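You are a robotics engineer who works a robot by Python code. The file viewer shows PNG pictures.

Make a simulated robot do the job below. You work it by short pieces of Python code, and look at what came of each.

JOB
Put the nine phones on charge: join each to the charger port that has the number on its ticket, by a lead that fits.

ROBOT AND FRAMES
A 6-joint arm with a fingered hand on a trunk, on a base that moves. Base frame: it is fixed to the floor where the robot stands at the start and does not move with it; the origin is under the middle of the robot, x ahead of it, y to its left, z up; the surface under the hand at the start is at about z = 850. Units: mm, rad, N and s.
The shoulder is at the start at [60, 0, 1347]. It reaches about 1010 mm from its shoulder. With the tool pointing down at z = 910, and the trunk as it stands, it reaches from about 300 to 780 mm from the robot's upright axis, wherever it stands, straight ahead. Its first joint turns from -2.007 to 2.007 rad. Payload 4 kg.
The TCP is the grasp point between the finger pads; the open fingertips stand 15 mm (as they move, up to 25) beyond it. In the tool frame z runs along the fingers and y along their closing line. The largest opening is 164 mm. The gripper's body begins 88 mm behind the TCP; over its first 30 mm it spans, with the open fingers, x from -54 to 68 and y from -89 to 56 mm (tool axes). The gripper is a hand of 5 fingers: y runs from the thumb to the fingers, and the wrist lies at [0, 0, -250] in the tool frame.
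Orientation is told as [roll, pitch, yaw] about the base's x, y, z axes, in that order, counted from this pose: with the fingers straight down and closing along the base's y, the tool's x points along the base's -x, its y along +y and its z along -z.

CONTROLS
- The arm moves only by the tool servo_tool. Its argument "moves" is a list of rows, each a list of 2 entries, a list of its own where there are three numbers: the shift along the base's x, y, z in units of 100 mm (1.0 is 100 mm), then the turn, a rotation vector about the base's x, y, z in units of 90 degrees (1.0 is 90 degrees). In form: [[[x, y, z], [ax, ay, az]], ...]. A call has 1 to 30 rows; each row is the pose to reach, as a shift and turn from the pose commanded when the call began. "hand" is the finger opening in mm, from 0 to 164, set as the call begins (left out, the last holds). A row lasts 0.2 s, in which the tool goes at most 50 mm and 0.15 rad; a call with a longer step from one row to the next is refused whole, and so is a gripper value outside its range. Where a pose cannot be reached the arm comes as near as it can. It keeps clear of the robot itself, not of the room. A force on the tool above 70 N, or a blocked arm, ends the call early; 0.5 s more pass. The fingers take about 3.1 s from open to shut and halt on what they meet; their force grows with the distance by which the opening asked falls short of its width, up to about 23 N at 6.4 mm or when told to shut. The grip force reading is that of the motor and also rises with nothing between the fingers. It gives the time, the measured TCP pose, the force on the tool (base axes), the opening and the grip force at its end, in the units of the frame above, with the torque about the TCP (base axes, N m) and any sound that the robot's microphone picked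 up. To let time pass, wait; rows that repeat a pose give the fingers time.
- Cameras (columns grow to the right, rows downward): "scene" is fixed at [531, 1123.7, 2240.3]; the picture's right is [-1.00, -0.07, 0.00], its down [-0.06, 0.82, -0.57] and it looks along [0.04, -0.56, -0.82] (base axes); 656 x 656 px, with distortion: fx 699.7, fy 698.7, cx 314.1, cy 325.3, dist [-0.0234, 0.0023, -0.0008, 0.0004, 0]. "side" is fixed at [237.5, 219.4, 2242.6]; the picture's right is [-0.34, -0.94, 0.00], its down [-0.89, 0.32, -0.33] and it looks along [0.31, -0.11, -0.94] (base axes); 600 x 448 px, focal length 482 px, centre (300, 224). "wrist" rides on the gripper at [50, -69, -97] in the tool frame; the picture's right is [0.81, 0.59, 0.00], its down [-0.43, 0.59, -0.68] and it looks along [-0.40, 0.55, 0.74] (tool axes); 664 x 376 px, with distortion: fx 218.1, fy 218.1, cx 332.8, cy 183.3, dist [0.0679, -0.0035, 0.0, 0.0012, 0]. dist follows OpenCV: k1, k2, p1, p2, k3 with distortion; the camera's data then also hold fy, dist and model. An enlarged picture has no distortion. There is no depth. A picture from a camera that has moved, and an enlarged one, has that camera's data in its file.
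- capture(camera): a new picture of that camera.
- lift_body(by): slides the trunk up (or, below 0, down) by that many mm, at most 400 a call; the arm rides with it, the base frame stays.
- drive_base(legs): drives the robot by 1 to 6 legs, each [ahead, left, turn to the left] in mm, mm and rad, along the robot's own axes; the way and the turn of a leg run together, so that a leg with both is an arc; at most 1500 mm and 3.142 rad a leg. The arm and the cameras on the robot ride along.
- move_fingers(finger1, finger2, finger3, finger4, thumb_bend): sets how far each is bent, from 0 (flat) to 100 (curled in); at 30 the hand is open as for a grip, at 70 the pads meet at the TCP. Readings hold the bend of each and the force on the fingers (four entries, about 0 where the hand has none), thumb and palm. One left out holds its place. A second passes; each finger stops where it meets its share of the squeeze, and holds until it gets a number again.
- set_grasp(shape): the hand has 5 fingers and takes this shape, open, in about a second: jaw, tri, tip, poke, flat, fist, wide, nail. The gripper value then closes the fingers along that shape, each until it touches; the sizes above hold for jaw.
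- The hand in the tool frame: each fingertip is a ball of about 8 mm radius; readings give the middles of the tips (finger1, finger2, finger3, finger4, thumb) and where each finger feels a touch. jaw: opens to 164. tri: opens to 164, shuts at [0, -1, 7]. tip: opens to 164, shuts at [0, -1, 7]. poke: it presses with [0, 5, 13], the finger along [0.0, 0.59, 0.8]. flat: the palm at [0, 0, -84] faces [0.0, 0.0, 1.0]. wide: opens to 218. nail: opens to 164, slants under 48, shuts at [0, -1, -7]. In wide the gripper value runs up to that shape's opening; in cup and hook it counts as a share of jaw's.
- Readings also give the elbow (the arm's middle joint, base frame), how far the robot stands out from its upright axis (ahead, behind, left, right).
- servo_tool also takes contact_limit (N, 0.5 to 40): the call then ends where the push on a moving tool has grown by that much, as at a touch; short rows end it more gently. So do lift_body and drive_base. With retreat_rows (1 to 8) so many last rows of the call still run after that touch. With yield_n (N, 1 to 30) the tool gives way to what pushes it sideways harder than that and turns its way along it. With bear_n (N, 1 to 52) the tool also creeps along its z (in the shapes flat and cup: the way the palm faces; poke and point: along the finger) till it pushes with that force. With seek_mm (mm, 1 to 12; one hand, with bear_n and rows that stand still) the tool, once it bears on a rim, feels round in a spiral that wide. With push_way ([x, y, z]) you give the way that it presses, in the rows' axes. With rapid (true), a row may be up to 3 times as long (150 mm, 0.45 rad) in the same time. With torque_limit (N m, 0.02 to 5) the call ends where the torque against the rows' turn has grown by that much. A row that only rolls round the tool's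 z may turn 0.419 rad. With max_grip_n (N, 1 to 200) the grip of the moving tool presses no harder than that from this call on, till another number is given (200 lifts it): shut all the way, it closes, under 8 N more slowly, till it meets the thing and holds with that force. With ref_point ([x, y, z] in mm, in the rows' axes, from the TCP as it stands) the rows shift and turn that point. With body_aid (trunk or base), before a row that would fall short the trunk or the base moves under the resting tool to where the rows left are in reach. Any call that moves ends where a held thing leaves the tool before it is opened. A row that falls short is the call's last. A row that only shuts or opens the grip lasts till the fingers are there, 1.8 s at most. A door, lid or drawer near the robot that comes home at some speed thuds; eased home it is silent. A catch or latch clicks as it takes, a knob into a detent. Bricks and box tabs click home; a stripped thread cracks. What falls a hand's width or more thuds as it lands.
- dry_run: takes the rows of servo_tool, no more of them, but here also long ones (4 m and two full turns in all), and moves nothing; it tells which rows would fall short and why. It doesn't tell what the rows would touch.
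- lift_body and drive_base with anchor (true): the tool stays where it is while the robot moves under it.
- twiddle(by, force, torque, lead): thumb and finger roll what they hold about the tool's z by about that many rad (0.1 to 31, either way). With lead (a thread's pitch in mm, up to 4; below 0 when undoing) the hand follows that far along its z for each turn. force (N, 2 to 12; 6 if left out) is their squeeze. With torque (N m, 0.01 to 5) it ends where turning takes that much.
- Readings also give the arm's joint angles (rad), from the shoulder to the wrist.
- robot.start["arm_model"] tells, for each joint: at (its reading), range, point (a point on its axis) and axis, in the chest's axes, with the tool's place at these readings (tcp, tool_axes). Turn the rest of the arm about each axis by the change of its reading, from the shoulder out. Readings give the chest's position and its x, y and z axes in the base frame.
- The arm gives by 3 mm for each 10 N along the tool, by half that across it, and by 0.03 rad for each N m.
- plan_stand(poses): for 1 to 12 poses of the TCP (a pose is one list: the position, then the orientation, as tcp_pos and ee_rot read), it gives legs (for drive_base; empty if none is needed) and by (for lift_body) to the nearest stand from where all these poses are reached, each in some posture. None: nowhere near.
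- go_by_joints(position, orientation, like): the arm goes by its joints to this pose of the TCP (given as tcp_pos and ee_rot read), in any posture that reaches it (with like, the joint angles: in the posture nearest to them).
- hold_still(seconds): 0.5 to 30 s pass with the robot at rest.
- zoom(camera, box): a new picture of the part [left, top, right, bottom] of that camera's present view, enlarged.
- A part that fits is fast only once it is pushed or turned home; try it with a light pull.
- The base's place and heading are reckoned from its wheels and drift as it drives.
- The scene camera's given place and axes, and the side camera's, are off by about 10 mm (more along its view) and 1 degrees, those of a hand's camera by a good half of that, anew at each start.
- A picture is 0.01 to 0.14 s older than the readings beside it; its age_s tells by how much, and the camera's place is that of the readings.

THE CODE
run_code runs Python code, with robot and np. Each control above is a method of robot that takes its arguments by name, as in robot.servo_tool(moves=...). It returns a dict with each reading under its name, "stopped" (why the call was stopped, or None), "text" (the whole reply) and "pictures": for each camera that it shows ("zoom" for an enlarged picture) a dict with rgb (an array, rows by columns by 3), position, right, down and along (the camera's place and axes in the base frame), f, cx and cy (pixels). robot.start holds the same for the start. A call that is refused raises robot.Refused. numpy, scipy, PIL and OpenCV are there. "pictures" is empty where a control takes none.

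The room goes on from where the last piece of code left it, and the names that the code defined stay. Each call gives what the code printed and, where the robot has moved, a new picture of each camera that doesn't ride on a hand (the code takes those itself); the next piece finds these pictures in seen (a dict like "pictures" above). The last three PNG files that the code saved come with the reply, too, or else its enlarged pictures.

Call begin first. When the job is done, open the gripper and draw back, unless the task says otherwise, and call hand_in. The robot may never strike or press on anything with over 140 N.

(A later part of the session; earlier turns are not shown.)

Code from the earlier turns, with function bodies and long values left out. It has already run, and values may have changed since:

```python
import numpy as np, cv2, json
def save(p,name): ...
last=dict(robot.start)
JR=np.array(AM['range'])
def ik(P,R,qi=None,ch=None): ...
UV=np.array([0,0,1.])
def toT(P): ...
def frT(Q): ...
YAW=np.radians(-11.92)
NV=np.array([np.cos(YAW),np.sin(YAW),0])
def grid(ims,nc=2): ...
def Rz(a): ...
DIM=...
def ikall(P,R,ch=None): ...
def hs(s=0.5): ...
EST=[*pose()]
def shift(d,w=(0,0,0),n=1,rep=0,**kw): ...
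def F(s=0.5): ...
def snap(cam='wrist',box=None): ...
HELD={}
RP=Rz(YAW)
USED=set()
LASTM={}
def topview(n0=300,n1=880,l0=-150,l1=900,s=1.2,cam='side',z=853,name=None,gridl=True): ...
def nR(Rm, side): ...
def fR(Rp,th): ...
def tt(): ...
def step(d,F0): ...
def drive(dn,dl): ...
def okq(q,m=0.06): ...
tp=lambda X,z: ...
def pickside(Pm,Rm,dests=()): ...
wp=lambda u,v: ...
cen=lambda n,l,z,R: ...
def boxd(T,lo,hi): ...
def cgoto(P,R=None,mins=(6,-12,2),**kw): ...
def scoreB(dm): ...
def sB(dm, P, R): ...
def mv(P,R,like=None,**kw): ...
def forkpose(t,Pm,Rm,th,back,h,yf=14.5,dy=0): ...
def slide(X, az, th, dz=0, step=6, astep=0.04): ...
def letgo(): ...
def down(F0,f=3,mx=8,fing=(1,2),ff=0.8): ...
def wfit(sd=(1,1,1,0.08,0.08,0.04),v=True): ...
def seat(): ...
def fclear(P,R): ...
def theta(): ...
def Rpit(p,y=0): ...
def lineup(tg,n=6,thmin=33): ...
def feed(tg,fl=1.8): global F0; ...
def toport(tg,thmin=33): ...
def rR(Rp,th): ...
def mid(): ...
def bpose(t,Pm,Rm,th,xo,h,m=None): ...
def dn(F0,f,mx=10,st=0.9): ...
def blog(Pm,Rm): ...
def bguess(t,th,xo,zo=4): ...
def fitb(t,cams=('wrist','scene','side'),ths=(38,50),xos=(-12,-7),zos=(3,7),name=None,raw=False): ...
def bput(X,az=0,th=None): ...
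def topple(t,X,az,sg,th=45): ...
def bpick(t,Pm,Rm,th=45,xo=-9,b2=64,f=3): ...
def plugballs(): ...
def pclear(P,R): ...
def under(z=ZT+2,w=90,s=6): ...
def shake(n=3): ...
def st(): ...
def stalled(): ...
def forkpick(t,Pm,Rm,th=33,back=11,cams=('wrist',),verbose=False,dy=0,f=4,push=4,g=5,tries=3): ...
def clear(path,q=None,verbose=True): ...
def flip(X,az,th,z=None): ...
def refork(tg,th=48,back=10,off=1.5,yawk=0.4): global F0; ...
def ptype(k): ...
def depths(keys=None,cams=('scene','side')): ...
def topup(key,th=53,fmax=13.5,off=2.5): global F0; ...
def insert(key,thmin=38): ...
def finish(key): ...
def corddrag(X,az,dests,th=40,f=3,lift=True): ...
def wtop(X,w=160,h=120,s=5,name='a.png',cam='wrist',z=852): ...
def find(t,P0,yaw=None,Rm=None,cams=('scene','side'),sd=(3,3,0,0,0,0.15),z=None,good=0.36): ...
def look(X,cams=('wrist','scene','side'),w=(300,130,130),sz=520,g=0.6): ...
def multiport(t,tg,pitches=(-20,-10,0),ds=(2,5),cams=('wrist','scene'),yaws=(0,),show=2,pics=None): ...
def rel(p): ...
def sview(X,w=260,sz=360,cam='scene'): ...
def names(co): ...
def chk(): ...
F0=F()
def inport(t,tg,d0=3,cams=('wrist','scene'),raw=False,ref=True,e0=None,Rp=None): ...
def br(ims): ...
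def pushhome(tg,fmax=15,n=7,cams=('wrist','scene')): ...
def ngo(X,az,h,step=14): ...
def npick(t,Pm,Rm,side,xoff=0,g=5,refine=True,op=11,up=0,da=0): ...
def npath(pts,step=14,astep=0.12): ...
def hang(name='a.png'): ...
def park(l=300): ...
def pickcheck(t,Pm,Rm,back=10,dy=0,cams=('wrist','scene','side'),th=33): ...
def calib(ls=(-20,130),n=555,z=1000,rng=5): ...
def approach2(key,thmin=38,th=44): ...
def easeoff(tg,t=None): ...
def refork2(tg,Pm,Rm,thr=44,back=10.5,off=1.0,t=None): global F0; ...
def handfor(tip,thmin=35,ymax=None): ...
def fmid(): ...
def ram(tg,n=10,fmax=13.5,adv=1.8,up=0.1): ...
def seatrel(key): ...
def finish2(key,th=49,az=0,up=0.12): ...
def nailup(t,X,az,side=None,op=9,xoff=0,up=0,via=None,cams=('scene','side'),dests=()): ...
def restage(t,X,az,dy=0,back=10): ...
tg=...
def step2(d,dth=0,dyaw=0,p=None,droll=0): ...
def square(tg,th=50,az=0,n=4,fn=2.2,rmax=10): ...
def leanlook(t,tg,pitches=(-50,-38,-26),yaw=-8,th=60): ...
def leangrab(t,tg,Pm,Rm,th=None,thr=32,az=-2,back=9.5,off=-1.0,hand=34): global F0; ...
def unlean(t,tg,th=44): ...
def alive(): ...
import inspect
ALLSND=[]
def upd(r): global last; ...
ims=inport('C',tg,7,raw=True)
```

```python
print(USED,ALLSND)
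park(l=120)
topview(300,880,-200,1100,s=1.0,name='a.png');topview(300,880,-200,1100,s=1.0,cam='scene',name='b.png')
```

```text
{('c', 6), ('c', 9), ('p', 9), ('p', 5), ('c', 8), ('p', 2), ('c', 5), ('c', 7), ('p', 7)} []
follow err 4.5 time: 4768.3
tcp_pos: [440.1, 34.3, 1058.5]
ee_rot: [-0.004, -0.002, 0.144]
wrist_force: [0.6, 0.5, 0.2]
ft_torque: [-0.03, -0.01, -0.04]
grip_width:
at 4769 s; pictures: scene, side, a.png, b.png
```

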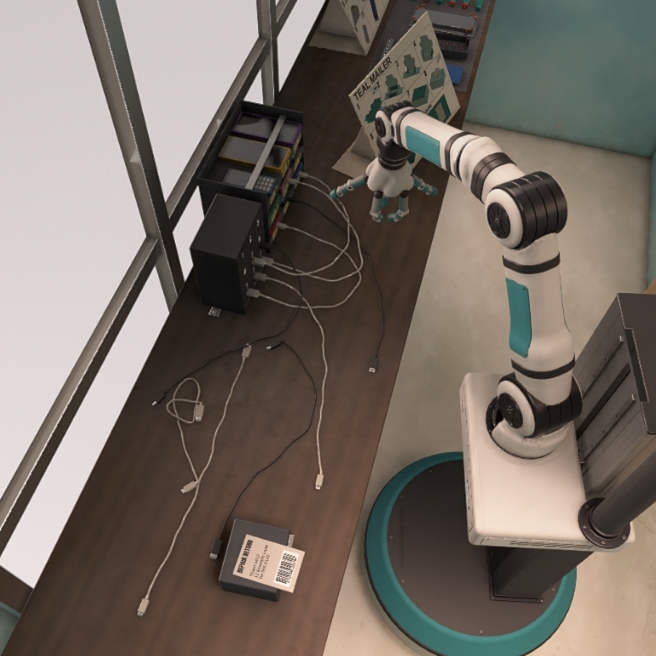

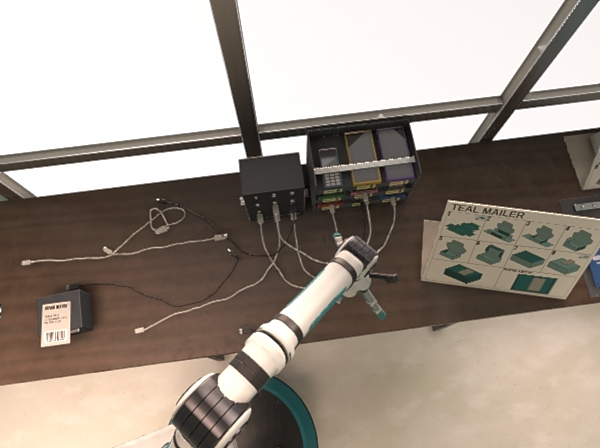

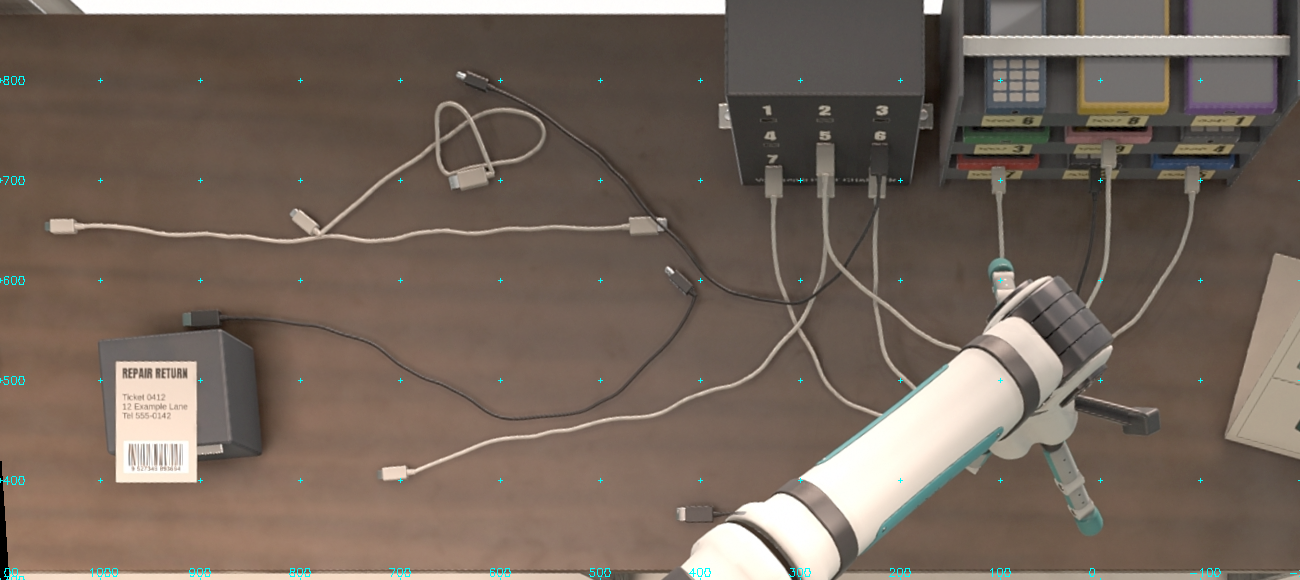

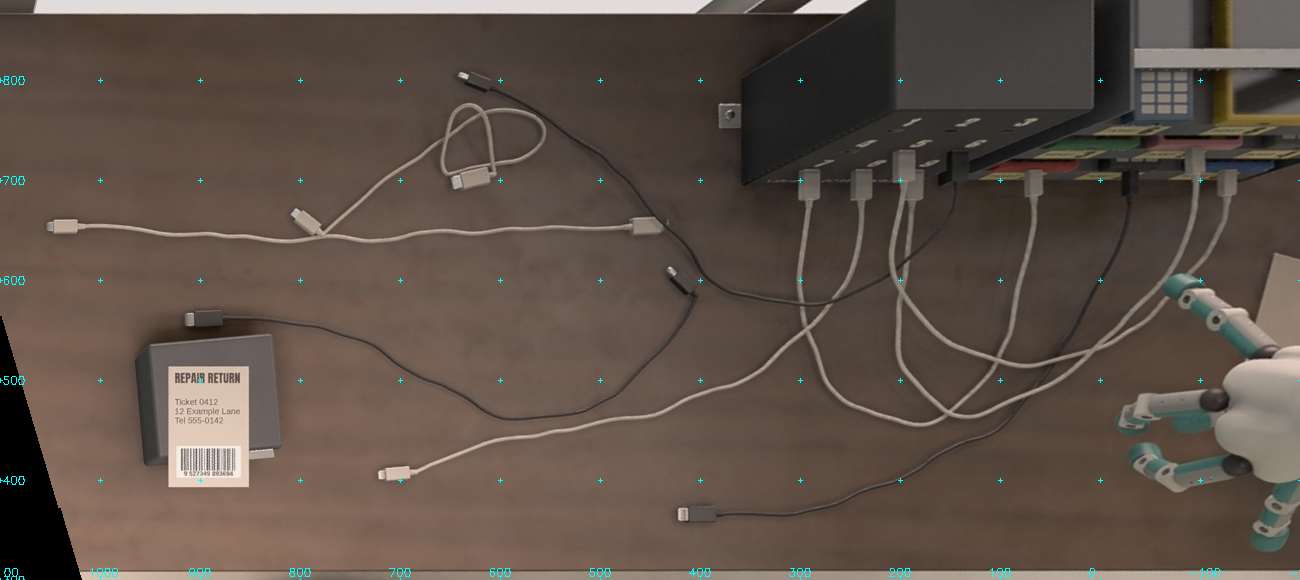

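```python
cgoto(frT([430,480,1060]),step=25);hs()
drive(0,-280)
R=fR(RP,52);P=frT([555,130,1010]);qs=ikall(P,R);print([q.round(2) for q in qs])
q=min(qs,key=lambda q:abs(q[4]+1.8)+abs(q[6]+2))
mv(P,R,like=q);hs()
calib(ls=(130,-20),z=1020)
wtop((600,420),cam='side',name='a.png');wtop((600,420),cam='scene',name='b.png')
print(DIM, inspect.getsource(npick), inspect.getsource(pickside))
```

```text
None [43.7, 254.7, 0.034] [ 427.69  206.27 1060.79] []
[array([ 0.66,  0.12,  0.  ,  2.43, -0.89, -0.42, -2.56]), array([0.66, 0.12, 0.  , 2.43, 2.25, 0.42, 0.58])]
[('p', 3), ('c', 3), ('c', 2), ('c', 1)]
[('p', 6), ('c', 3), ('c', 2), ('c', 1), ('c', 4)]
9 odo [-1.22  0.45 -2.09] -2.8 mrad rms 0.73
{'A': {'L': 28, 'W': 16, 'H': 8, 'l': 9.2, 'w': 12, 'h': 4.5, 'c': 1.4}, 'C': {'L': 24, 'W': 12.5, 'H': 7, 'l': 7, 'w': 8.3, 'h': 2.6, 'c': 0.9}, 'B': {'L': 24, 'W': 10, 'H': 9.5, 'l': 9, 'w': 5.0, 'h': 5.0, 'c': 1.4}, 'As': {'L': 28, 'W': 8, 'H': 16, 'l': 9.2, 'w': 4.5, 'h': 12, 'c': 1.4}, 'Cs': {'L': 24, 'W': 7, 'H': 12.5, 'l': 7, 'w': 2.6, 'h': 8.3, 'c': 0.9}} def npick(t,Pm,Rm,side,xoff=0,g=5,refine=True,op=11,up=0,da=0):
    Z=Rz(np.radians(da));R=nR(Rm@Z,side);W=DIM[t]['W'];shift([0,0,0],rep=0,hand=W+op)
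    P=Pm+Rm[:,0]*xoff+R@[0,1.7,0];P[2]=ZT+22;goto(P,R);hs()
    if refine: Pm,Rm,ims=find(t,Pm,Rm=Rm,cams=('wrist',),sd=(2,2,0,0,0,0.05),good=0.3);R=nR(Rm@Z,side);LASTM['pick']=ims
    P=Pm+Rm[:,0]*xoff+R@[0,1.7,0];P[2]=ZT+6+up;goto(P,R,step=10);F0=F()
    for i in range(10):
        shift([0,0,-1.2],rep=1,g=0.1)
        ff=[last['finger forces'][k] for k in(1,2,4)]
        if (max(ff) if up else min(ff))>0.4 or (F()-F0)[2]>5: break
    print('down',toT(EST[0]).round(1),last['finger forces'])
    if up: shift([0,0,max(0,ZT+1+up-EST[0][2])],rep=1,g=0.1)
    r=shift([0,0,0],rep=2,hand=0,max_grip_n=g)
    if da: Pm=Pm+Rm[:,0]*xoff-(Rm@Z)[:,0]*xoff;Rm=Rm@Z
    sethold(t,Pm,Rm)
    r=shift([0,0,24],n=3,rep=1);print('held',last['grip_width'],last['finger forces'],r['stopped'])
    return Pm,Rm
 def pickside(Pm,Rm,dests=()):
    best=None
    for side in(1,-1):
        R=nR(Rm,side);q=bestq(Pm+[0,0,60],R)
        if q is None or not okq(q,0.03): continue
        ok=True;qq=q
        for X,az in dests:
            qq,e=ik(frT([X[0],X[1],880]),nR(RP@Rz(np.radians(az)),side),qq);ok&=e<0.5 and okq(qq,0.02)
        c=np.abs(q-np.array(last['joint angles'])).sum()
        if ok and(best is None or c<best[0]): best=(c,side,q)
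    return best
at 4784 s; pictures: scene, side, a.png, b.png
```

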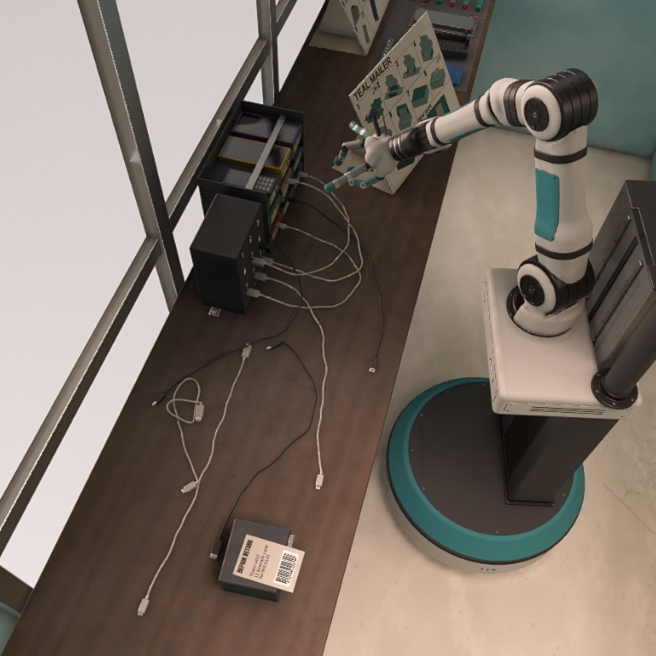

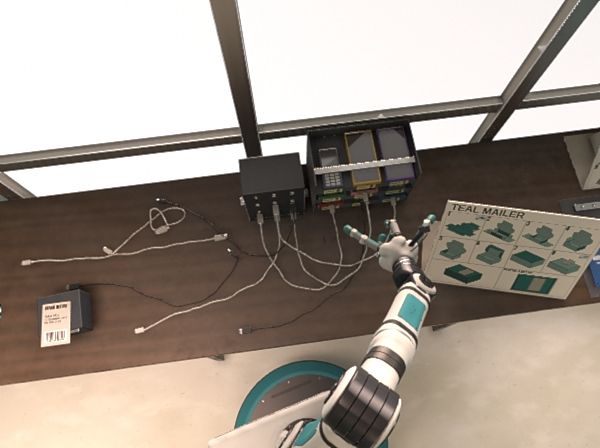

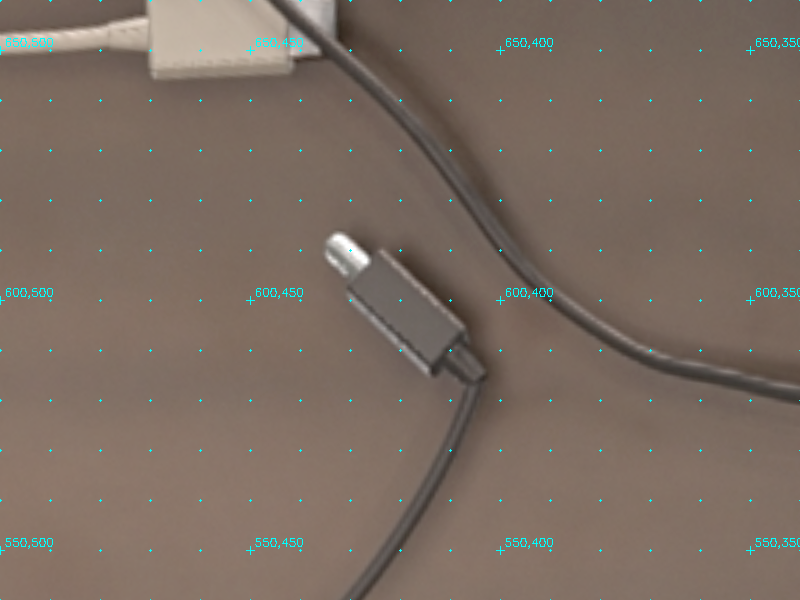

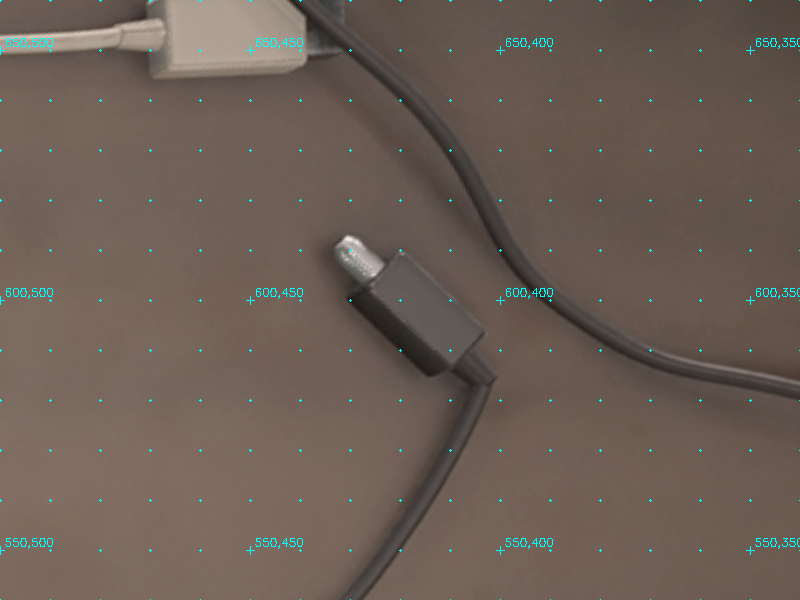

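```python
Pm=frT([597.5,418,854.7]);Rm=RP@Rz(np.radians(44))
for side in (1,-1):
    R=nR(Rm,side);qs=ikall(Pm+[0,0,75],R);print(side,[q.round(2) for q in qs])
    for q in qs:
        qq=q
        for X,az,h in [((450,330),20,290),((380,150),-40,150),((400,30),-30,70),((460,-10),0,20)]:
            qq,e=ik(frT([X[0],X[1],850+h]),nR(RP@Rz(np.radians(az)),side),qq);print('   ',qq.round(2),round(e,2),okq(qq,0.02))
print(JR)
save(snap('wrist'),'a.png')
```

```text
1 [array([-0.03,  0.6 ,  0.  ,  1.64, -0.  ,  0.9 ,  1.07])]
    [ 0.08 -0.07  0.    1.98 -0.    1.24  1.38] 0.0 True
    [ 0.57 -0.05  0.    2.33 -0.    0.86  1.94] 0.0 True
    [ 0.83  0.29  0.    2.17 -0.    0.69  1.51] 0.0 True
    [ 0.83  0.54  0.    1.93 -0.    0.67  0.99] 0.0 True
-1 [array([-0.03,  0.6 ,  0.  ,  1.64, -0.  ,  0.9 , -2.07])]
    [ 0.08 -0.07  0.    1.98 -0.    1.24 -1.76] 0.0 True
    [ 0.57 -0.05  0.    2.33 -0.    0.86 -1.2 ] 0.0 True
    [ 0.83  0.29  0.    2.17 -0.    0.69 -1.63] 0.0 True
    [ 0.83  0.54  0.    1.93 -0.    0.67 -2.16] 0.0 True
[[-1.95  1.95]
 [-0.31  2.71]
 [ 0.    0.  ]
 [ 0.03  2.57]
 [-2.86  2.86]
 [-1.41  1.41]
 [-3.    3.  ]]
at 4784 s; pictures: a.png
```

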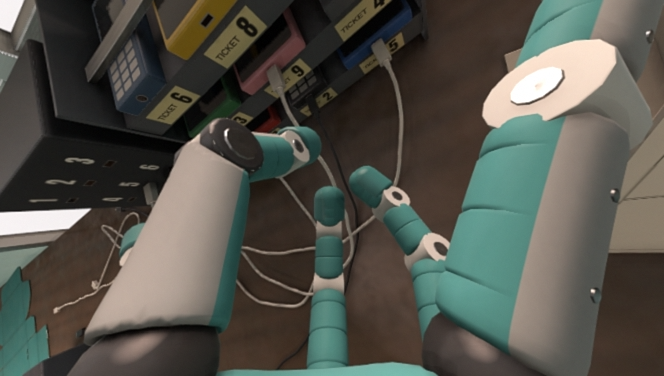

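```python
cgoto(frT([480,130,1080]),step=25)
ok=nailup('B',(597.5,418),44,side=-1,via=(540,440,1060),up=1.5);print(ok)
```

```text
find B [596.7  417.82 854.75] [ 0.   0.  48.2] 0.37 2
follow err 5.3 time: 4793.8
tcp_pos: [616.8, 325.7, 1065.4]
ee_rot: [-0.001, 0.0, 0.634]
wrist_force: [-0.3, -0.7, 0.7]
ft_torque: [0.04, 0.04, -0.03]
grip_width: 27
find B [594.77 415.5  854.75] [ 0.   0.  46.6] 0.36 2
down [593.9 416.6 848. ] [0.0, 0.3, 0.7, 0.0, 0.1, 0.0]
held 8.8 [0.1, 3.5, 3.8, 0.0, 5.8, 0.0] None
[-0.03  0.67  0.    1.68 -0.    0.79 -2.12]
True
at 4815 s; pictures: scene, side, a.png
```

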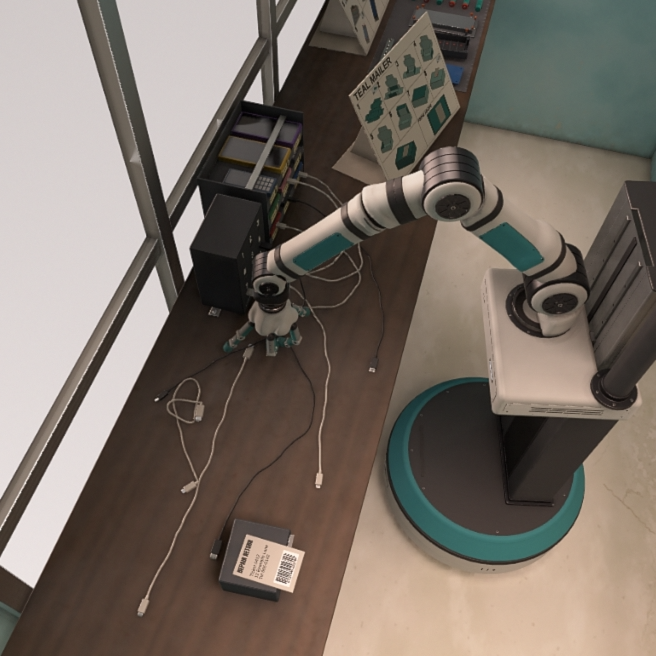

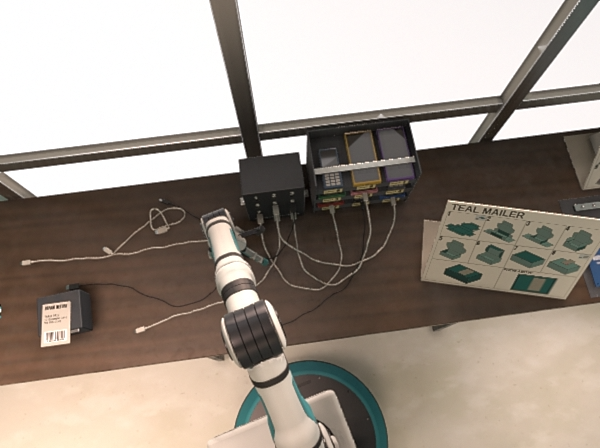

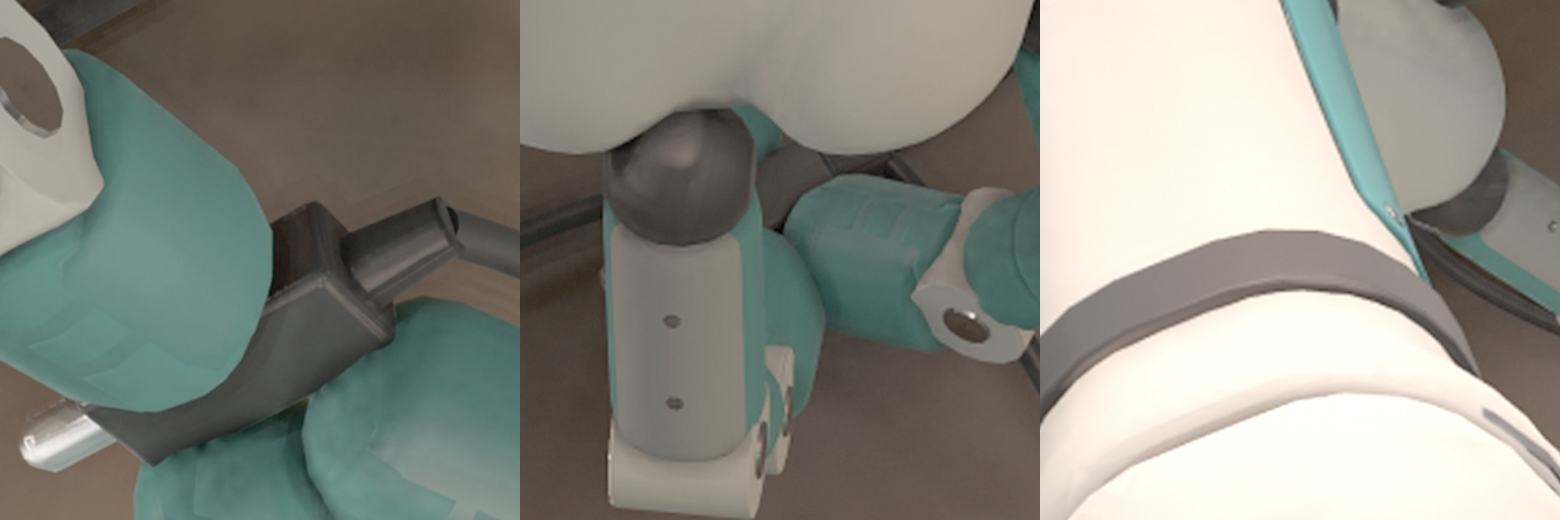

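```python
npath([((570,430),25,90),((480,380),-30,230),((410,280),-65,270)])
topview(300,880,-200,1100,s=1.0,cam='scene',name='a.png')
```

```text
npath [ 411.  280. 1120.] [ 0.2  -0.18  0.    2.14 -0.    1.19 -0.4 ] 8.8 [0.0, 3.6, 3.8, 0.1, 5.8] None
at 4823 s; pictures: scene, side, a.png
```

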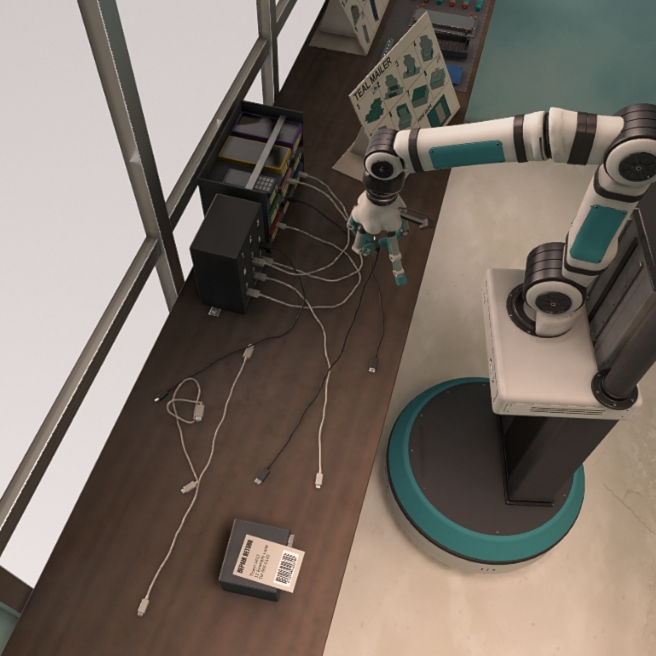

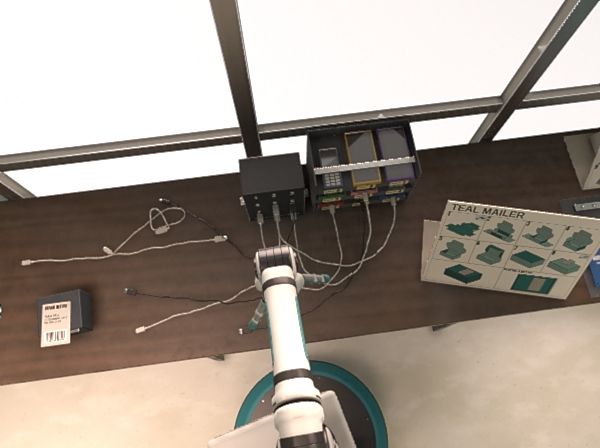

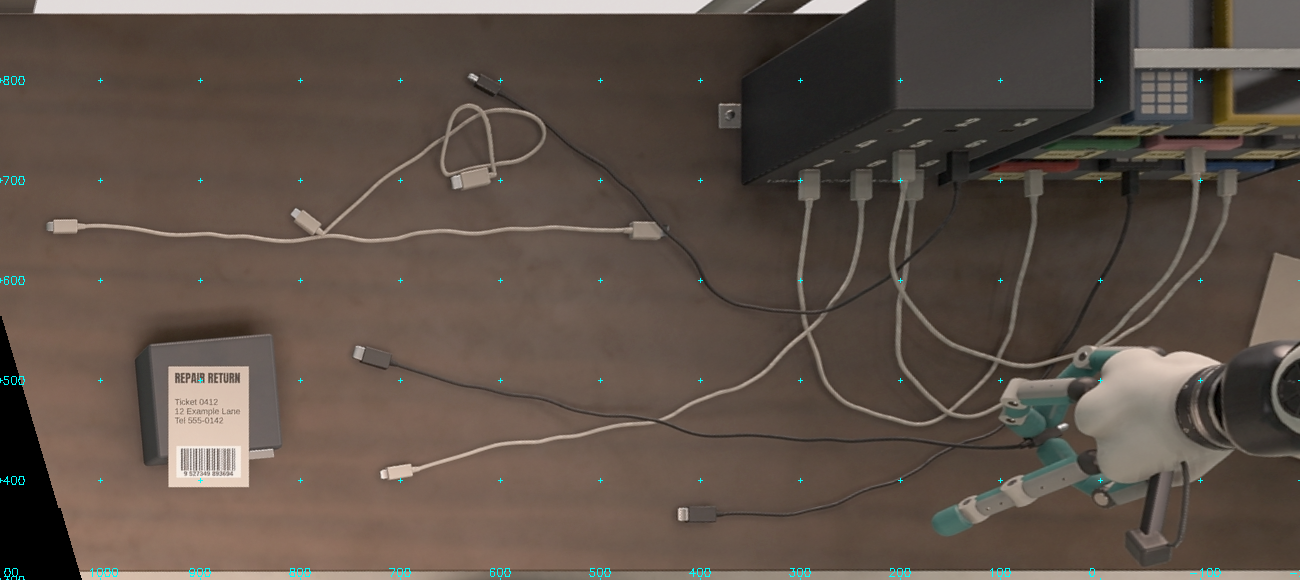

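```python
npath([((385,150),-75,240),((372,60),-60,150),((378,12),-25,75),((415,-5),-5,38),((458,-10),0,20)])
Pm,Rm=restage('B',(460,-10),0)
topview(300,880,-200,1100,s=1.0,cam='scene',name='a.png')
```

```text
npath [458. -10. 870.] [ 0.83  0.54  0.    1.94 -0.    0.67 -2.16] 8.9 [0.1, 3.7, 3.7, 0.1, 6.1] None
[ 1.05  0.22  0.    2.3  -1.99 -0.44 -1.83]
find B [459.95 -12.55 854.75] [ 0.   0.  -0.4] 0.42 2
at 4848 s; pictures: scene, side, b.png, a.png
```

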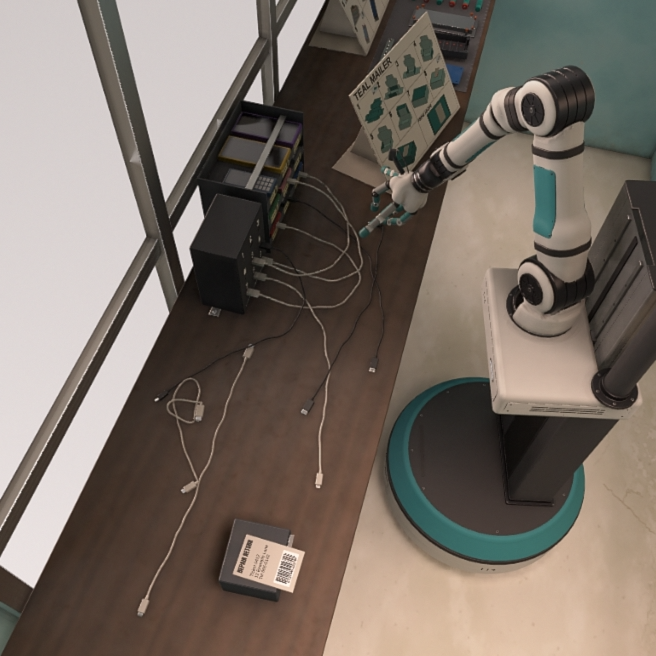

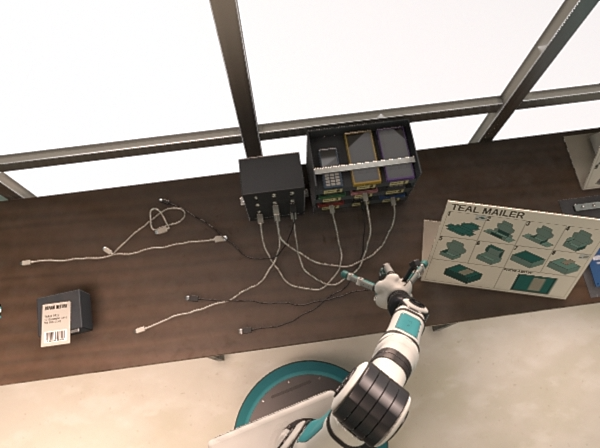

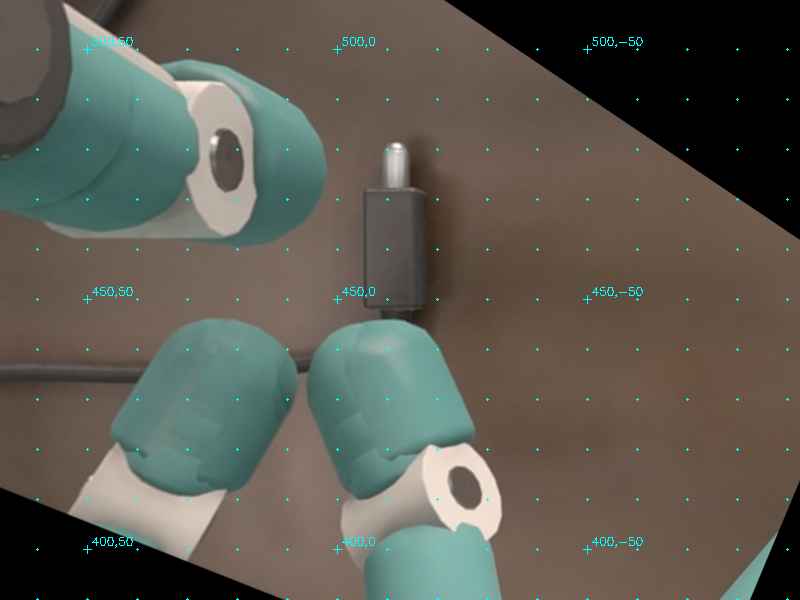

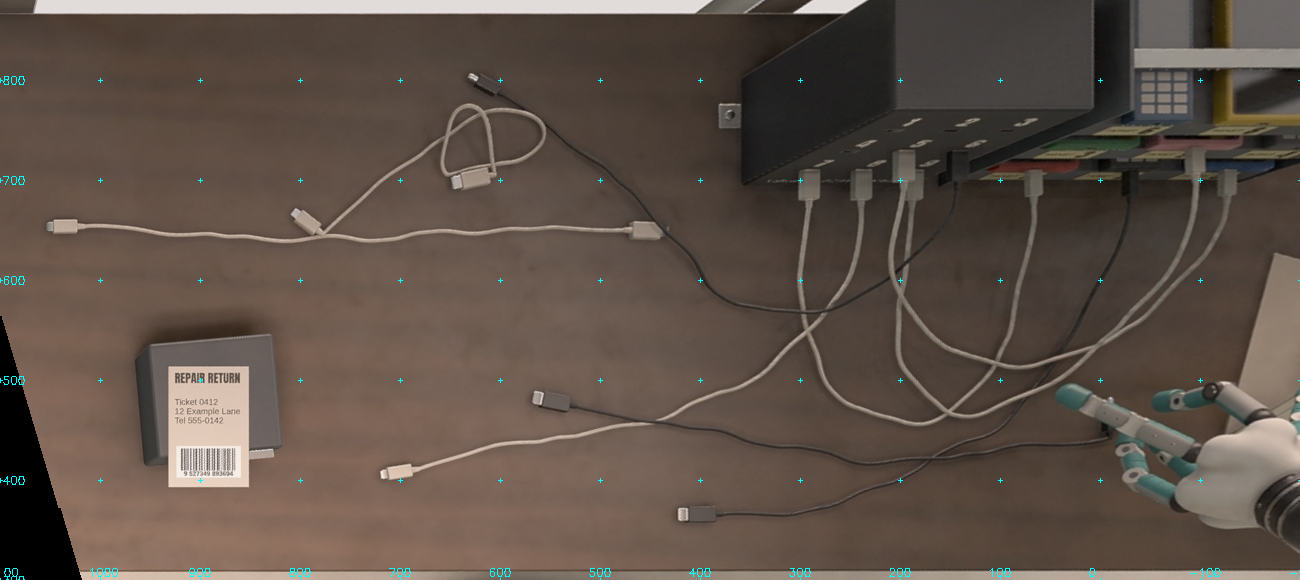

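```python
cgoto(EST[0]+[0,0,70],step=20)
ok=nailup('B',(460,-12.5),0,side=-1,via=(450,0,990));print(ok)
```

```text
find B [460.34  -8.1  854.75] [ 0.   0.  -2.1] 0.42 2
find B [452.52  -9.69 854.75] [ 0.  0. -3.] 0.13 9
down [451.8  -8.2 847.7] [0.0, 0.0, 0.1, 0.0, 0.0, 0.0]
held 12.0 [0.0, 0.5, 1.6, 0.0, 1.9, 0.0] None
[ 0.83  0.52  0.    1.96 -0.    0.66 -2.11]
False
at 4874 s; pictures: scene, side, a.png
```

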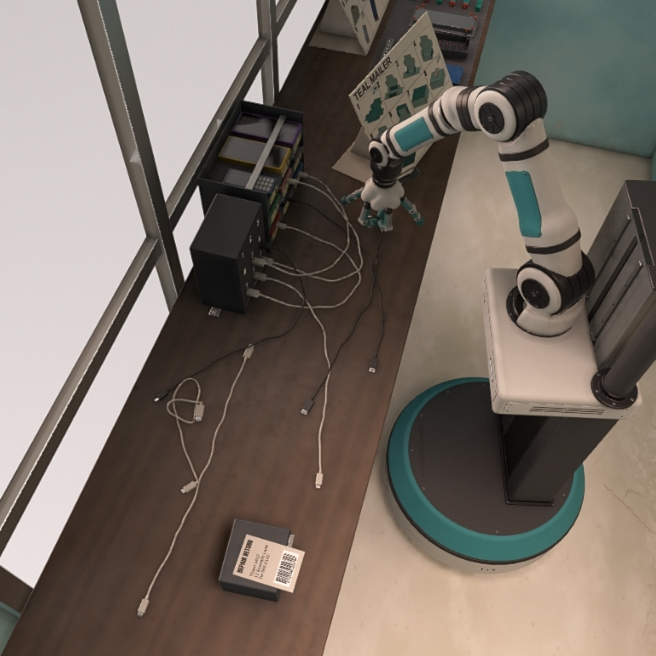

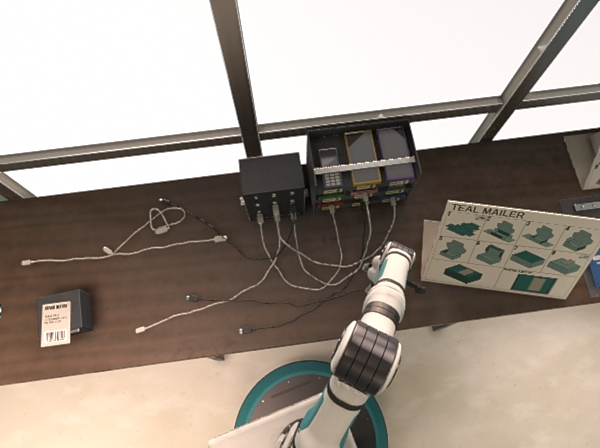

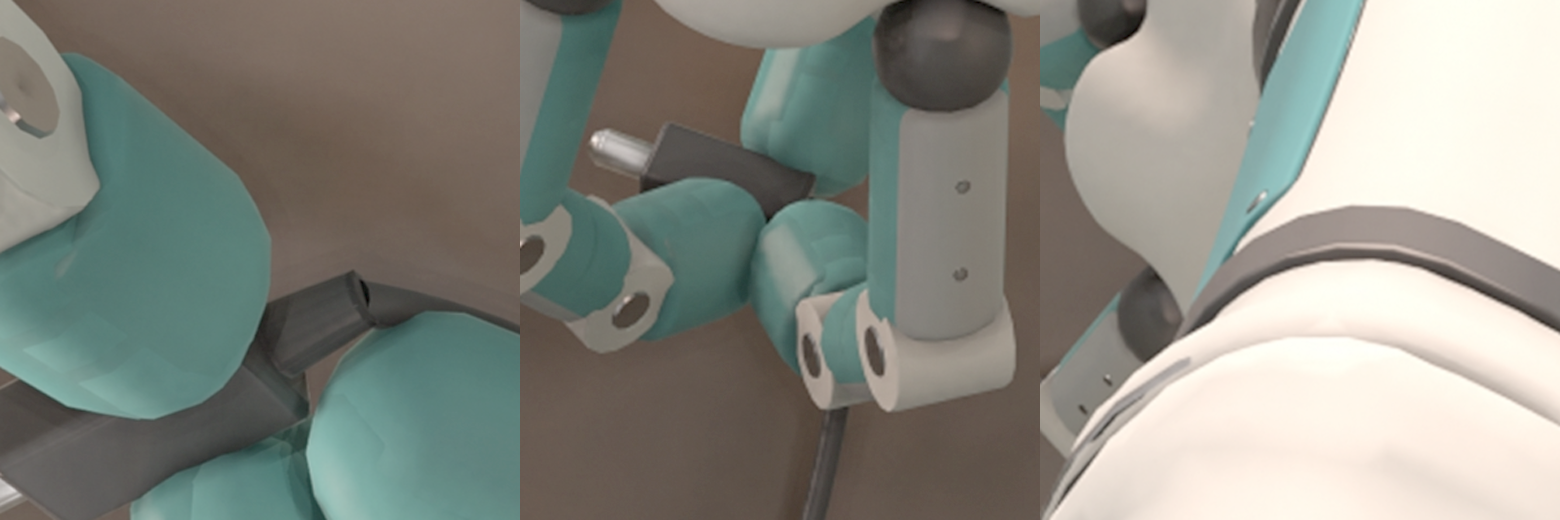

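```python
src=inspect.getsource(npick)
src=src.replace("if refine: Pm,Rm,ims=find(t,Pm,Rm=Rm,cams=('wrist',),sd=(2,2,0,0,0,0.05),good=0.3);R=nR(Rm@Z,side);LASTM['pick']=ims",
"if refine:\n        P_r,R_r,ims=find(t,Pm,Rm=Rm,cams=('wrist',),sd=(2,2,0,0,0,0.05),good=0.3);LASTM['pick']=ims\n        if LASTM['fsc']>0.22: Pm,Rm=P_r,R_r\n        R=nR(Rm@Z,side)").replace("range(10)","range(14)")
import linecache
def redef(src,tag=[0]):
    tag[0]+=1;fn='<redef%d>'%tag[0];linecache.cache[fn]=(len(src),None,src.splitlines(True),fn);exec(compile(src,fn,'exec'),globals())
redef(src)
redef(inspect.getsource(find).replace("    ims=[cv2.resize","    LASTM['fsc']=sc\n    ims=[cv2.resize"))
shift([0,0,-20],n=3,rep=1);shift([0,0,0],rep=2,hand=21);shift([0,0,22],n=2,rep=1);hs();HELD.clear()
Pm,Rm,ims=find('B',frT([460,-10,854.7]),yaw=YAW,cams=('wrist','scene'),sd=(3,3,0,0,0,0.1))
save(grid(br(ims)),'b.png')
Pm,Rm=npick('B',Pm,Rm,-1,op=9);hs();print(last['grip_width'],last['finger forces'])
save(np.hstack(look(EST[0]-[0,0,10],w=(370,400,400))),'a.png')
```

```text
find B [464.99 -17.71 854.75] [  0.    0.  -20.2] 0.14 9
find B [458.15 -14.19 854.75] [  0.    0.  -20.3] 0.18 9
down [465.5 -16.4 846.8] [0.0, 0.5, 1.6, 0.0, 1.2, 0.0]
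held 10.8 [0.0, 1.5, 1.2, 0.0, 2.2, 0.0] None
10.8 [0.0, 1.5, 1.3, 0.1, 2.4, 0.0]
at 4893 s; pictures: scene, side, b.png, a.png
```

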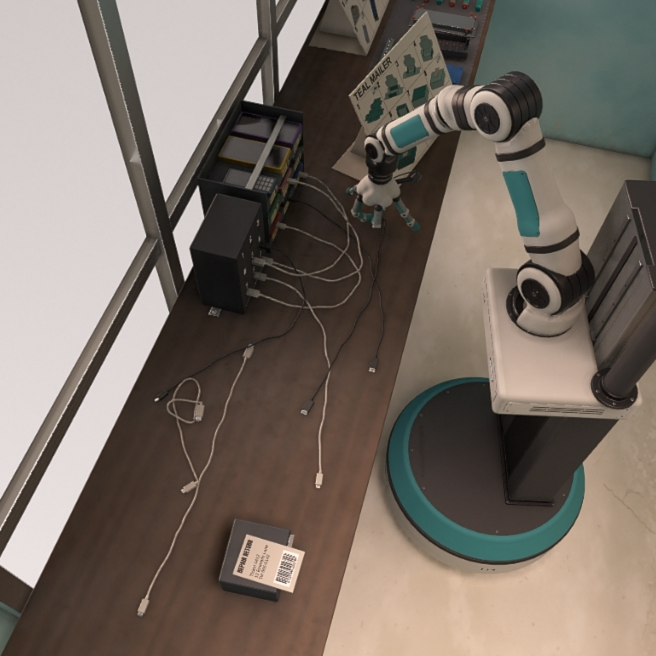

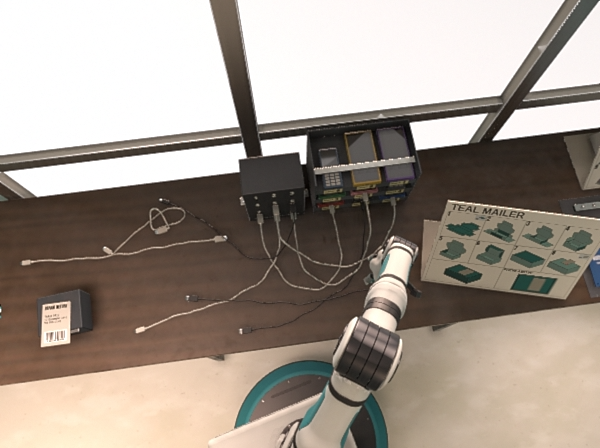

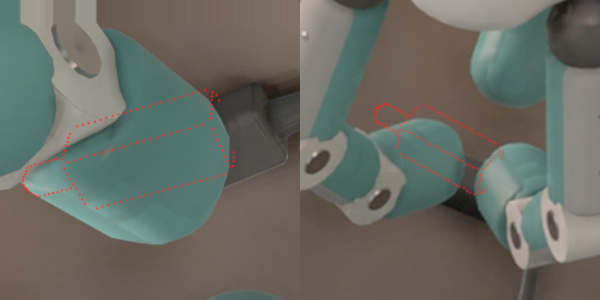

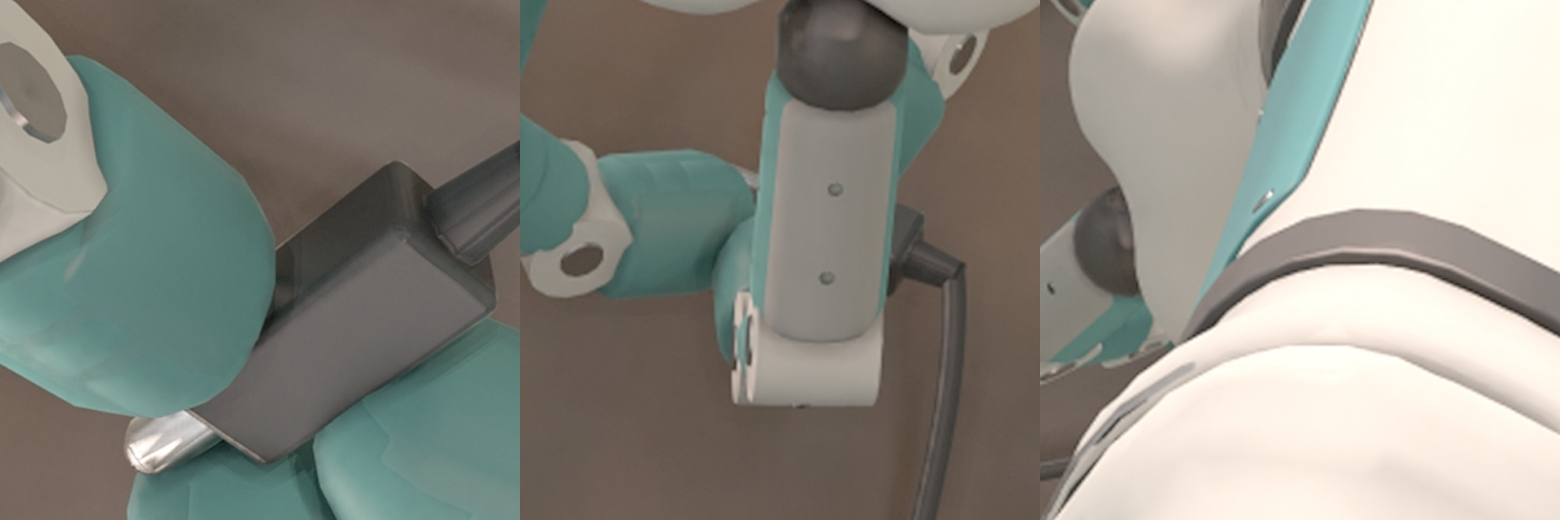

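```python
shift([0,0,-19],n=3,rep=1);shift([0,0,0],rep=2,hand=21);shift([0,0,62],n=4,rep=1);hs();HELD.clear()
Pm,Rm,ims=find('B',frT([459,-12,854.7]),yaw=YAW-0.3,cams=('wrist',),sd=(3,3,0,0,0,0.15))
save(grid(br(ims)),'b.png');wtop((455,-10),name='c.png')
if LASTM['fsc']>0.3:
    Pm,Rm=npick('B',Pm,Rm,-1,op=9,refine=False);hs();print(last['grip_width'],last['finger forces'])
    save(np.hstack(look(EST[0]-[0,0,10],w=(370,400,400))),'a.png')
```

```text
find B [457.48 -14.6  854.75] [ 0.   0.  -7.9] 0.29 9
at 4897 s; pictures: scene, side, b.png, c.png
```

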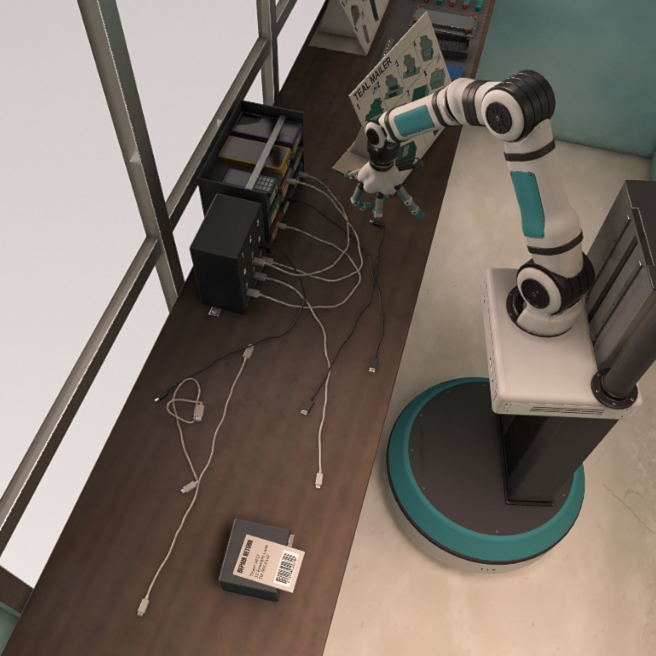

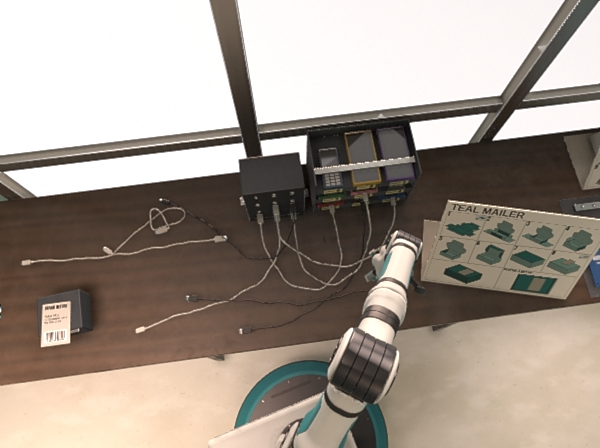

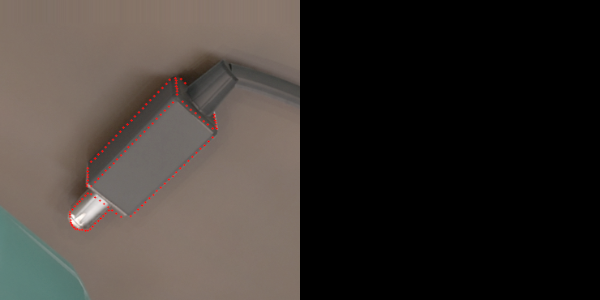

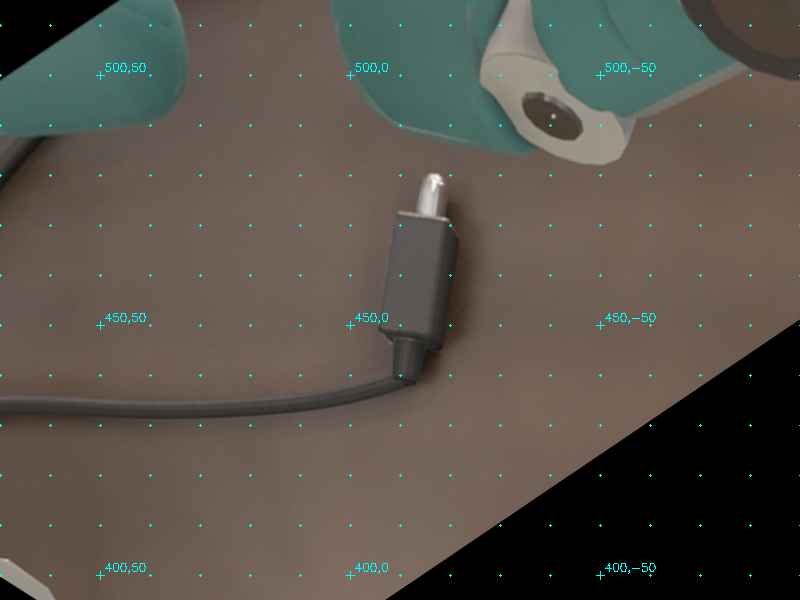

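```python
Pm,Rm=npick('B',Pm,Rm,-1,op=9,refine=False);hs();print(last['grip_width'],last['finger forces'])
save(np.hstack(look(EST[0]-[0,0,10],w=(370,400,400))),'b.png')
if last['finger forces'][4]>3.5:
    npath([((400,40),-30,130),((350,40),-40,270)])
    topview(300,880,-200,1100,s=1.0,cam='scene',name='a.png')
```

```text
down [457.6 -12.8 846.4] [0.1, 1.8, 1.8, 0.0, 1.9, 0.0]
held 11.3 [0.0, 2.7, 2.5, 0.0, 4.6, 0.0] None
11.3 [0.0, 2.8, 2.5, 0.1, 4.6, 0.1]
npath [ 350.   40. 1120.] [ 0.88 -0.15  0.    2.1  -0.    1.18 -1.51] 11.2 [0.0, 2.6, 2.3, 0.1, 4.1] None
at 4918 s; pictures: scene, side, b.png, a.png
```

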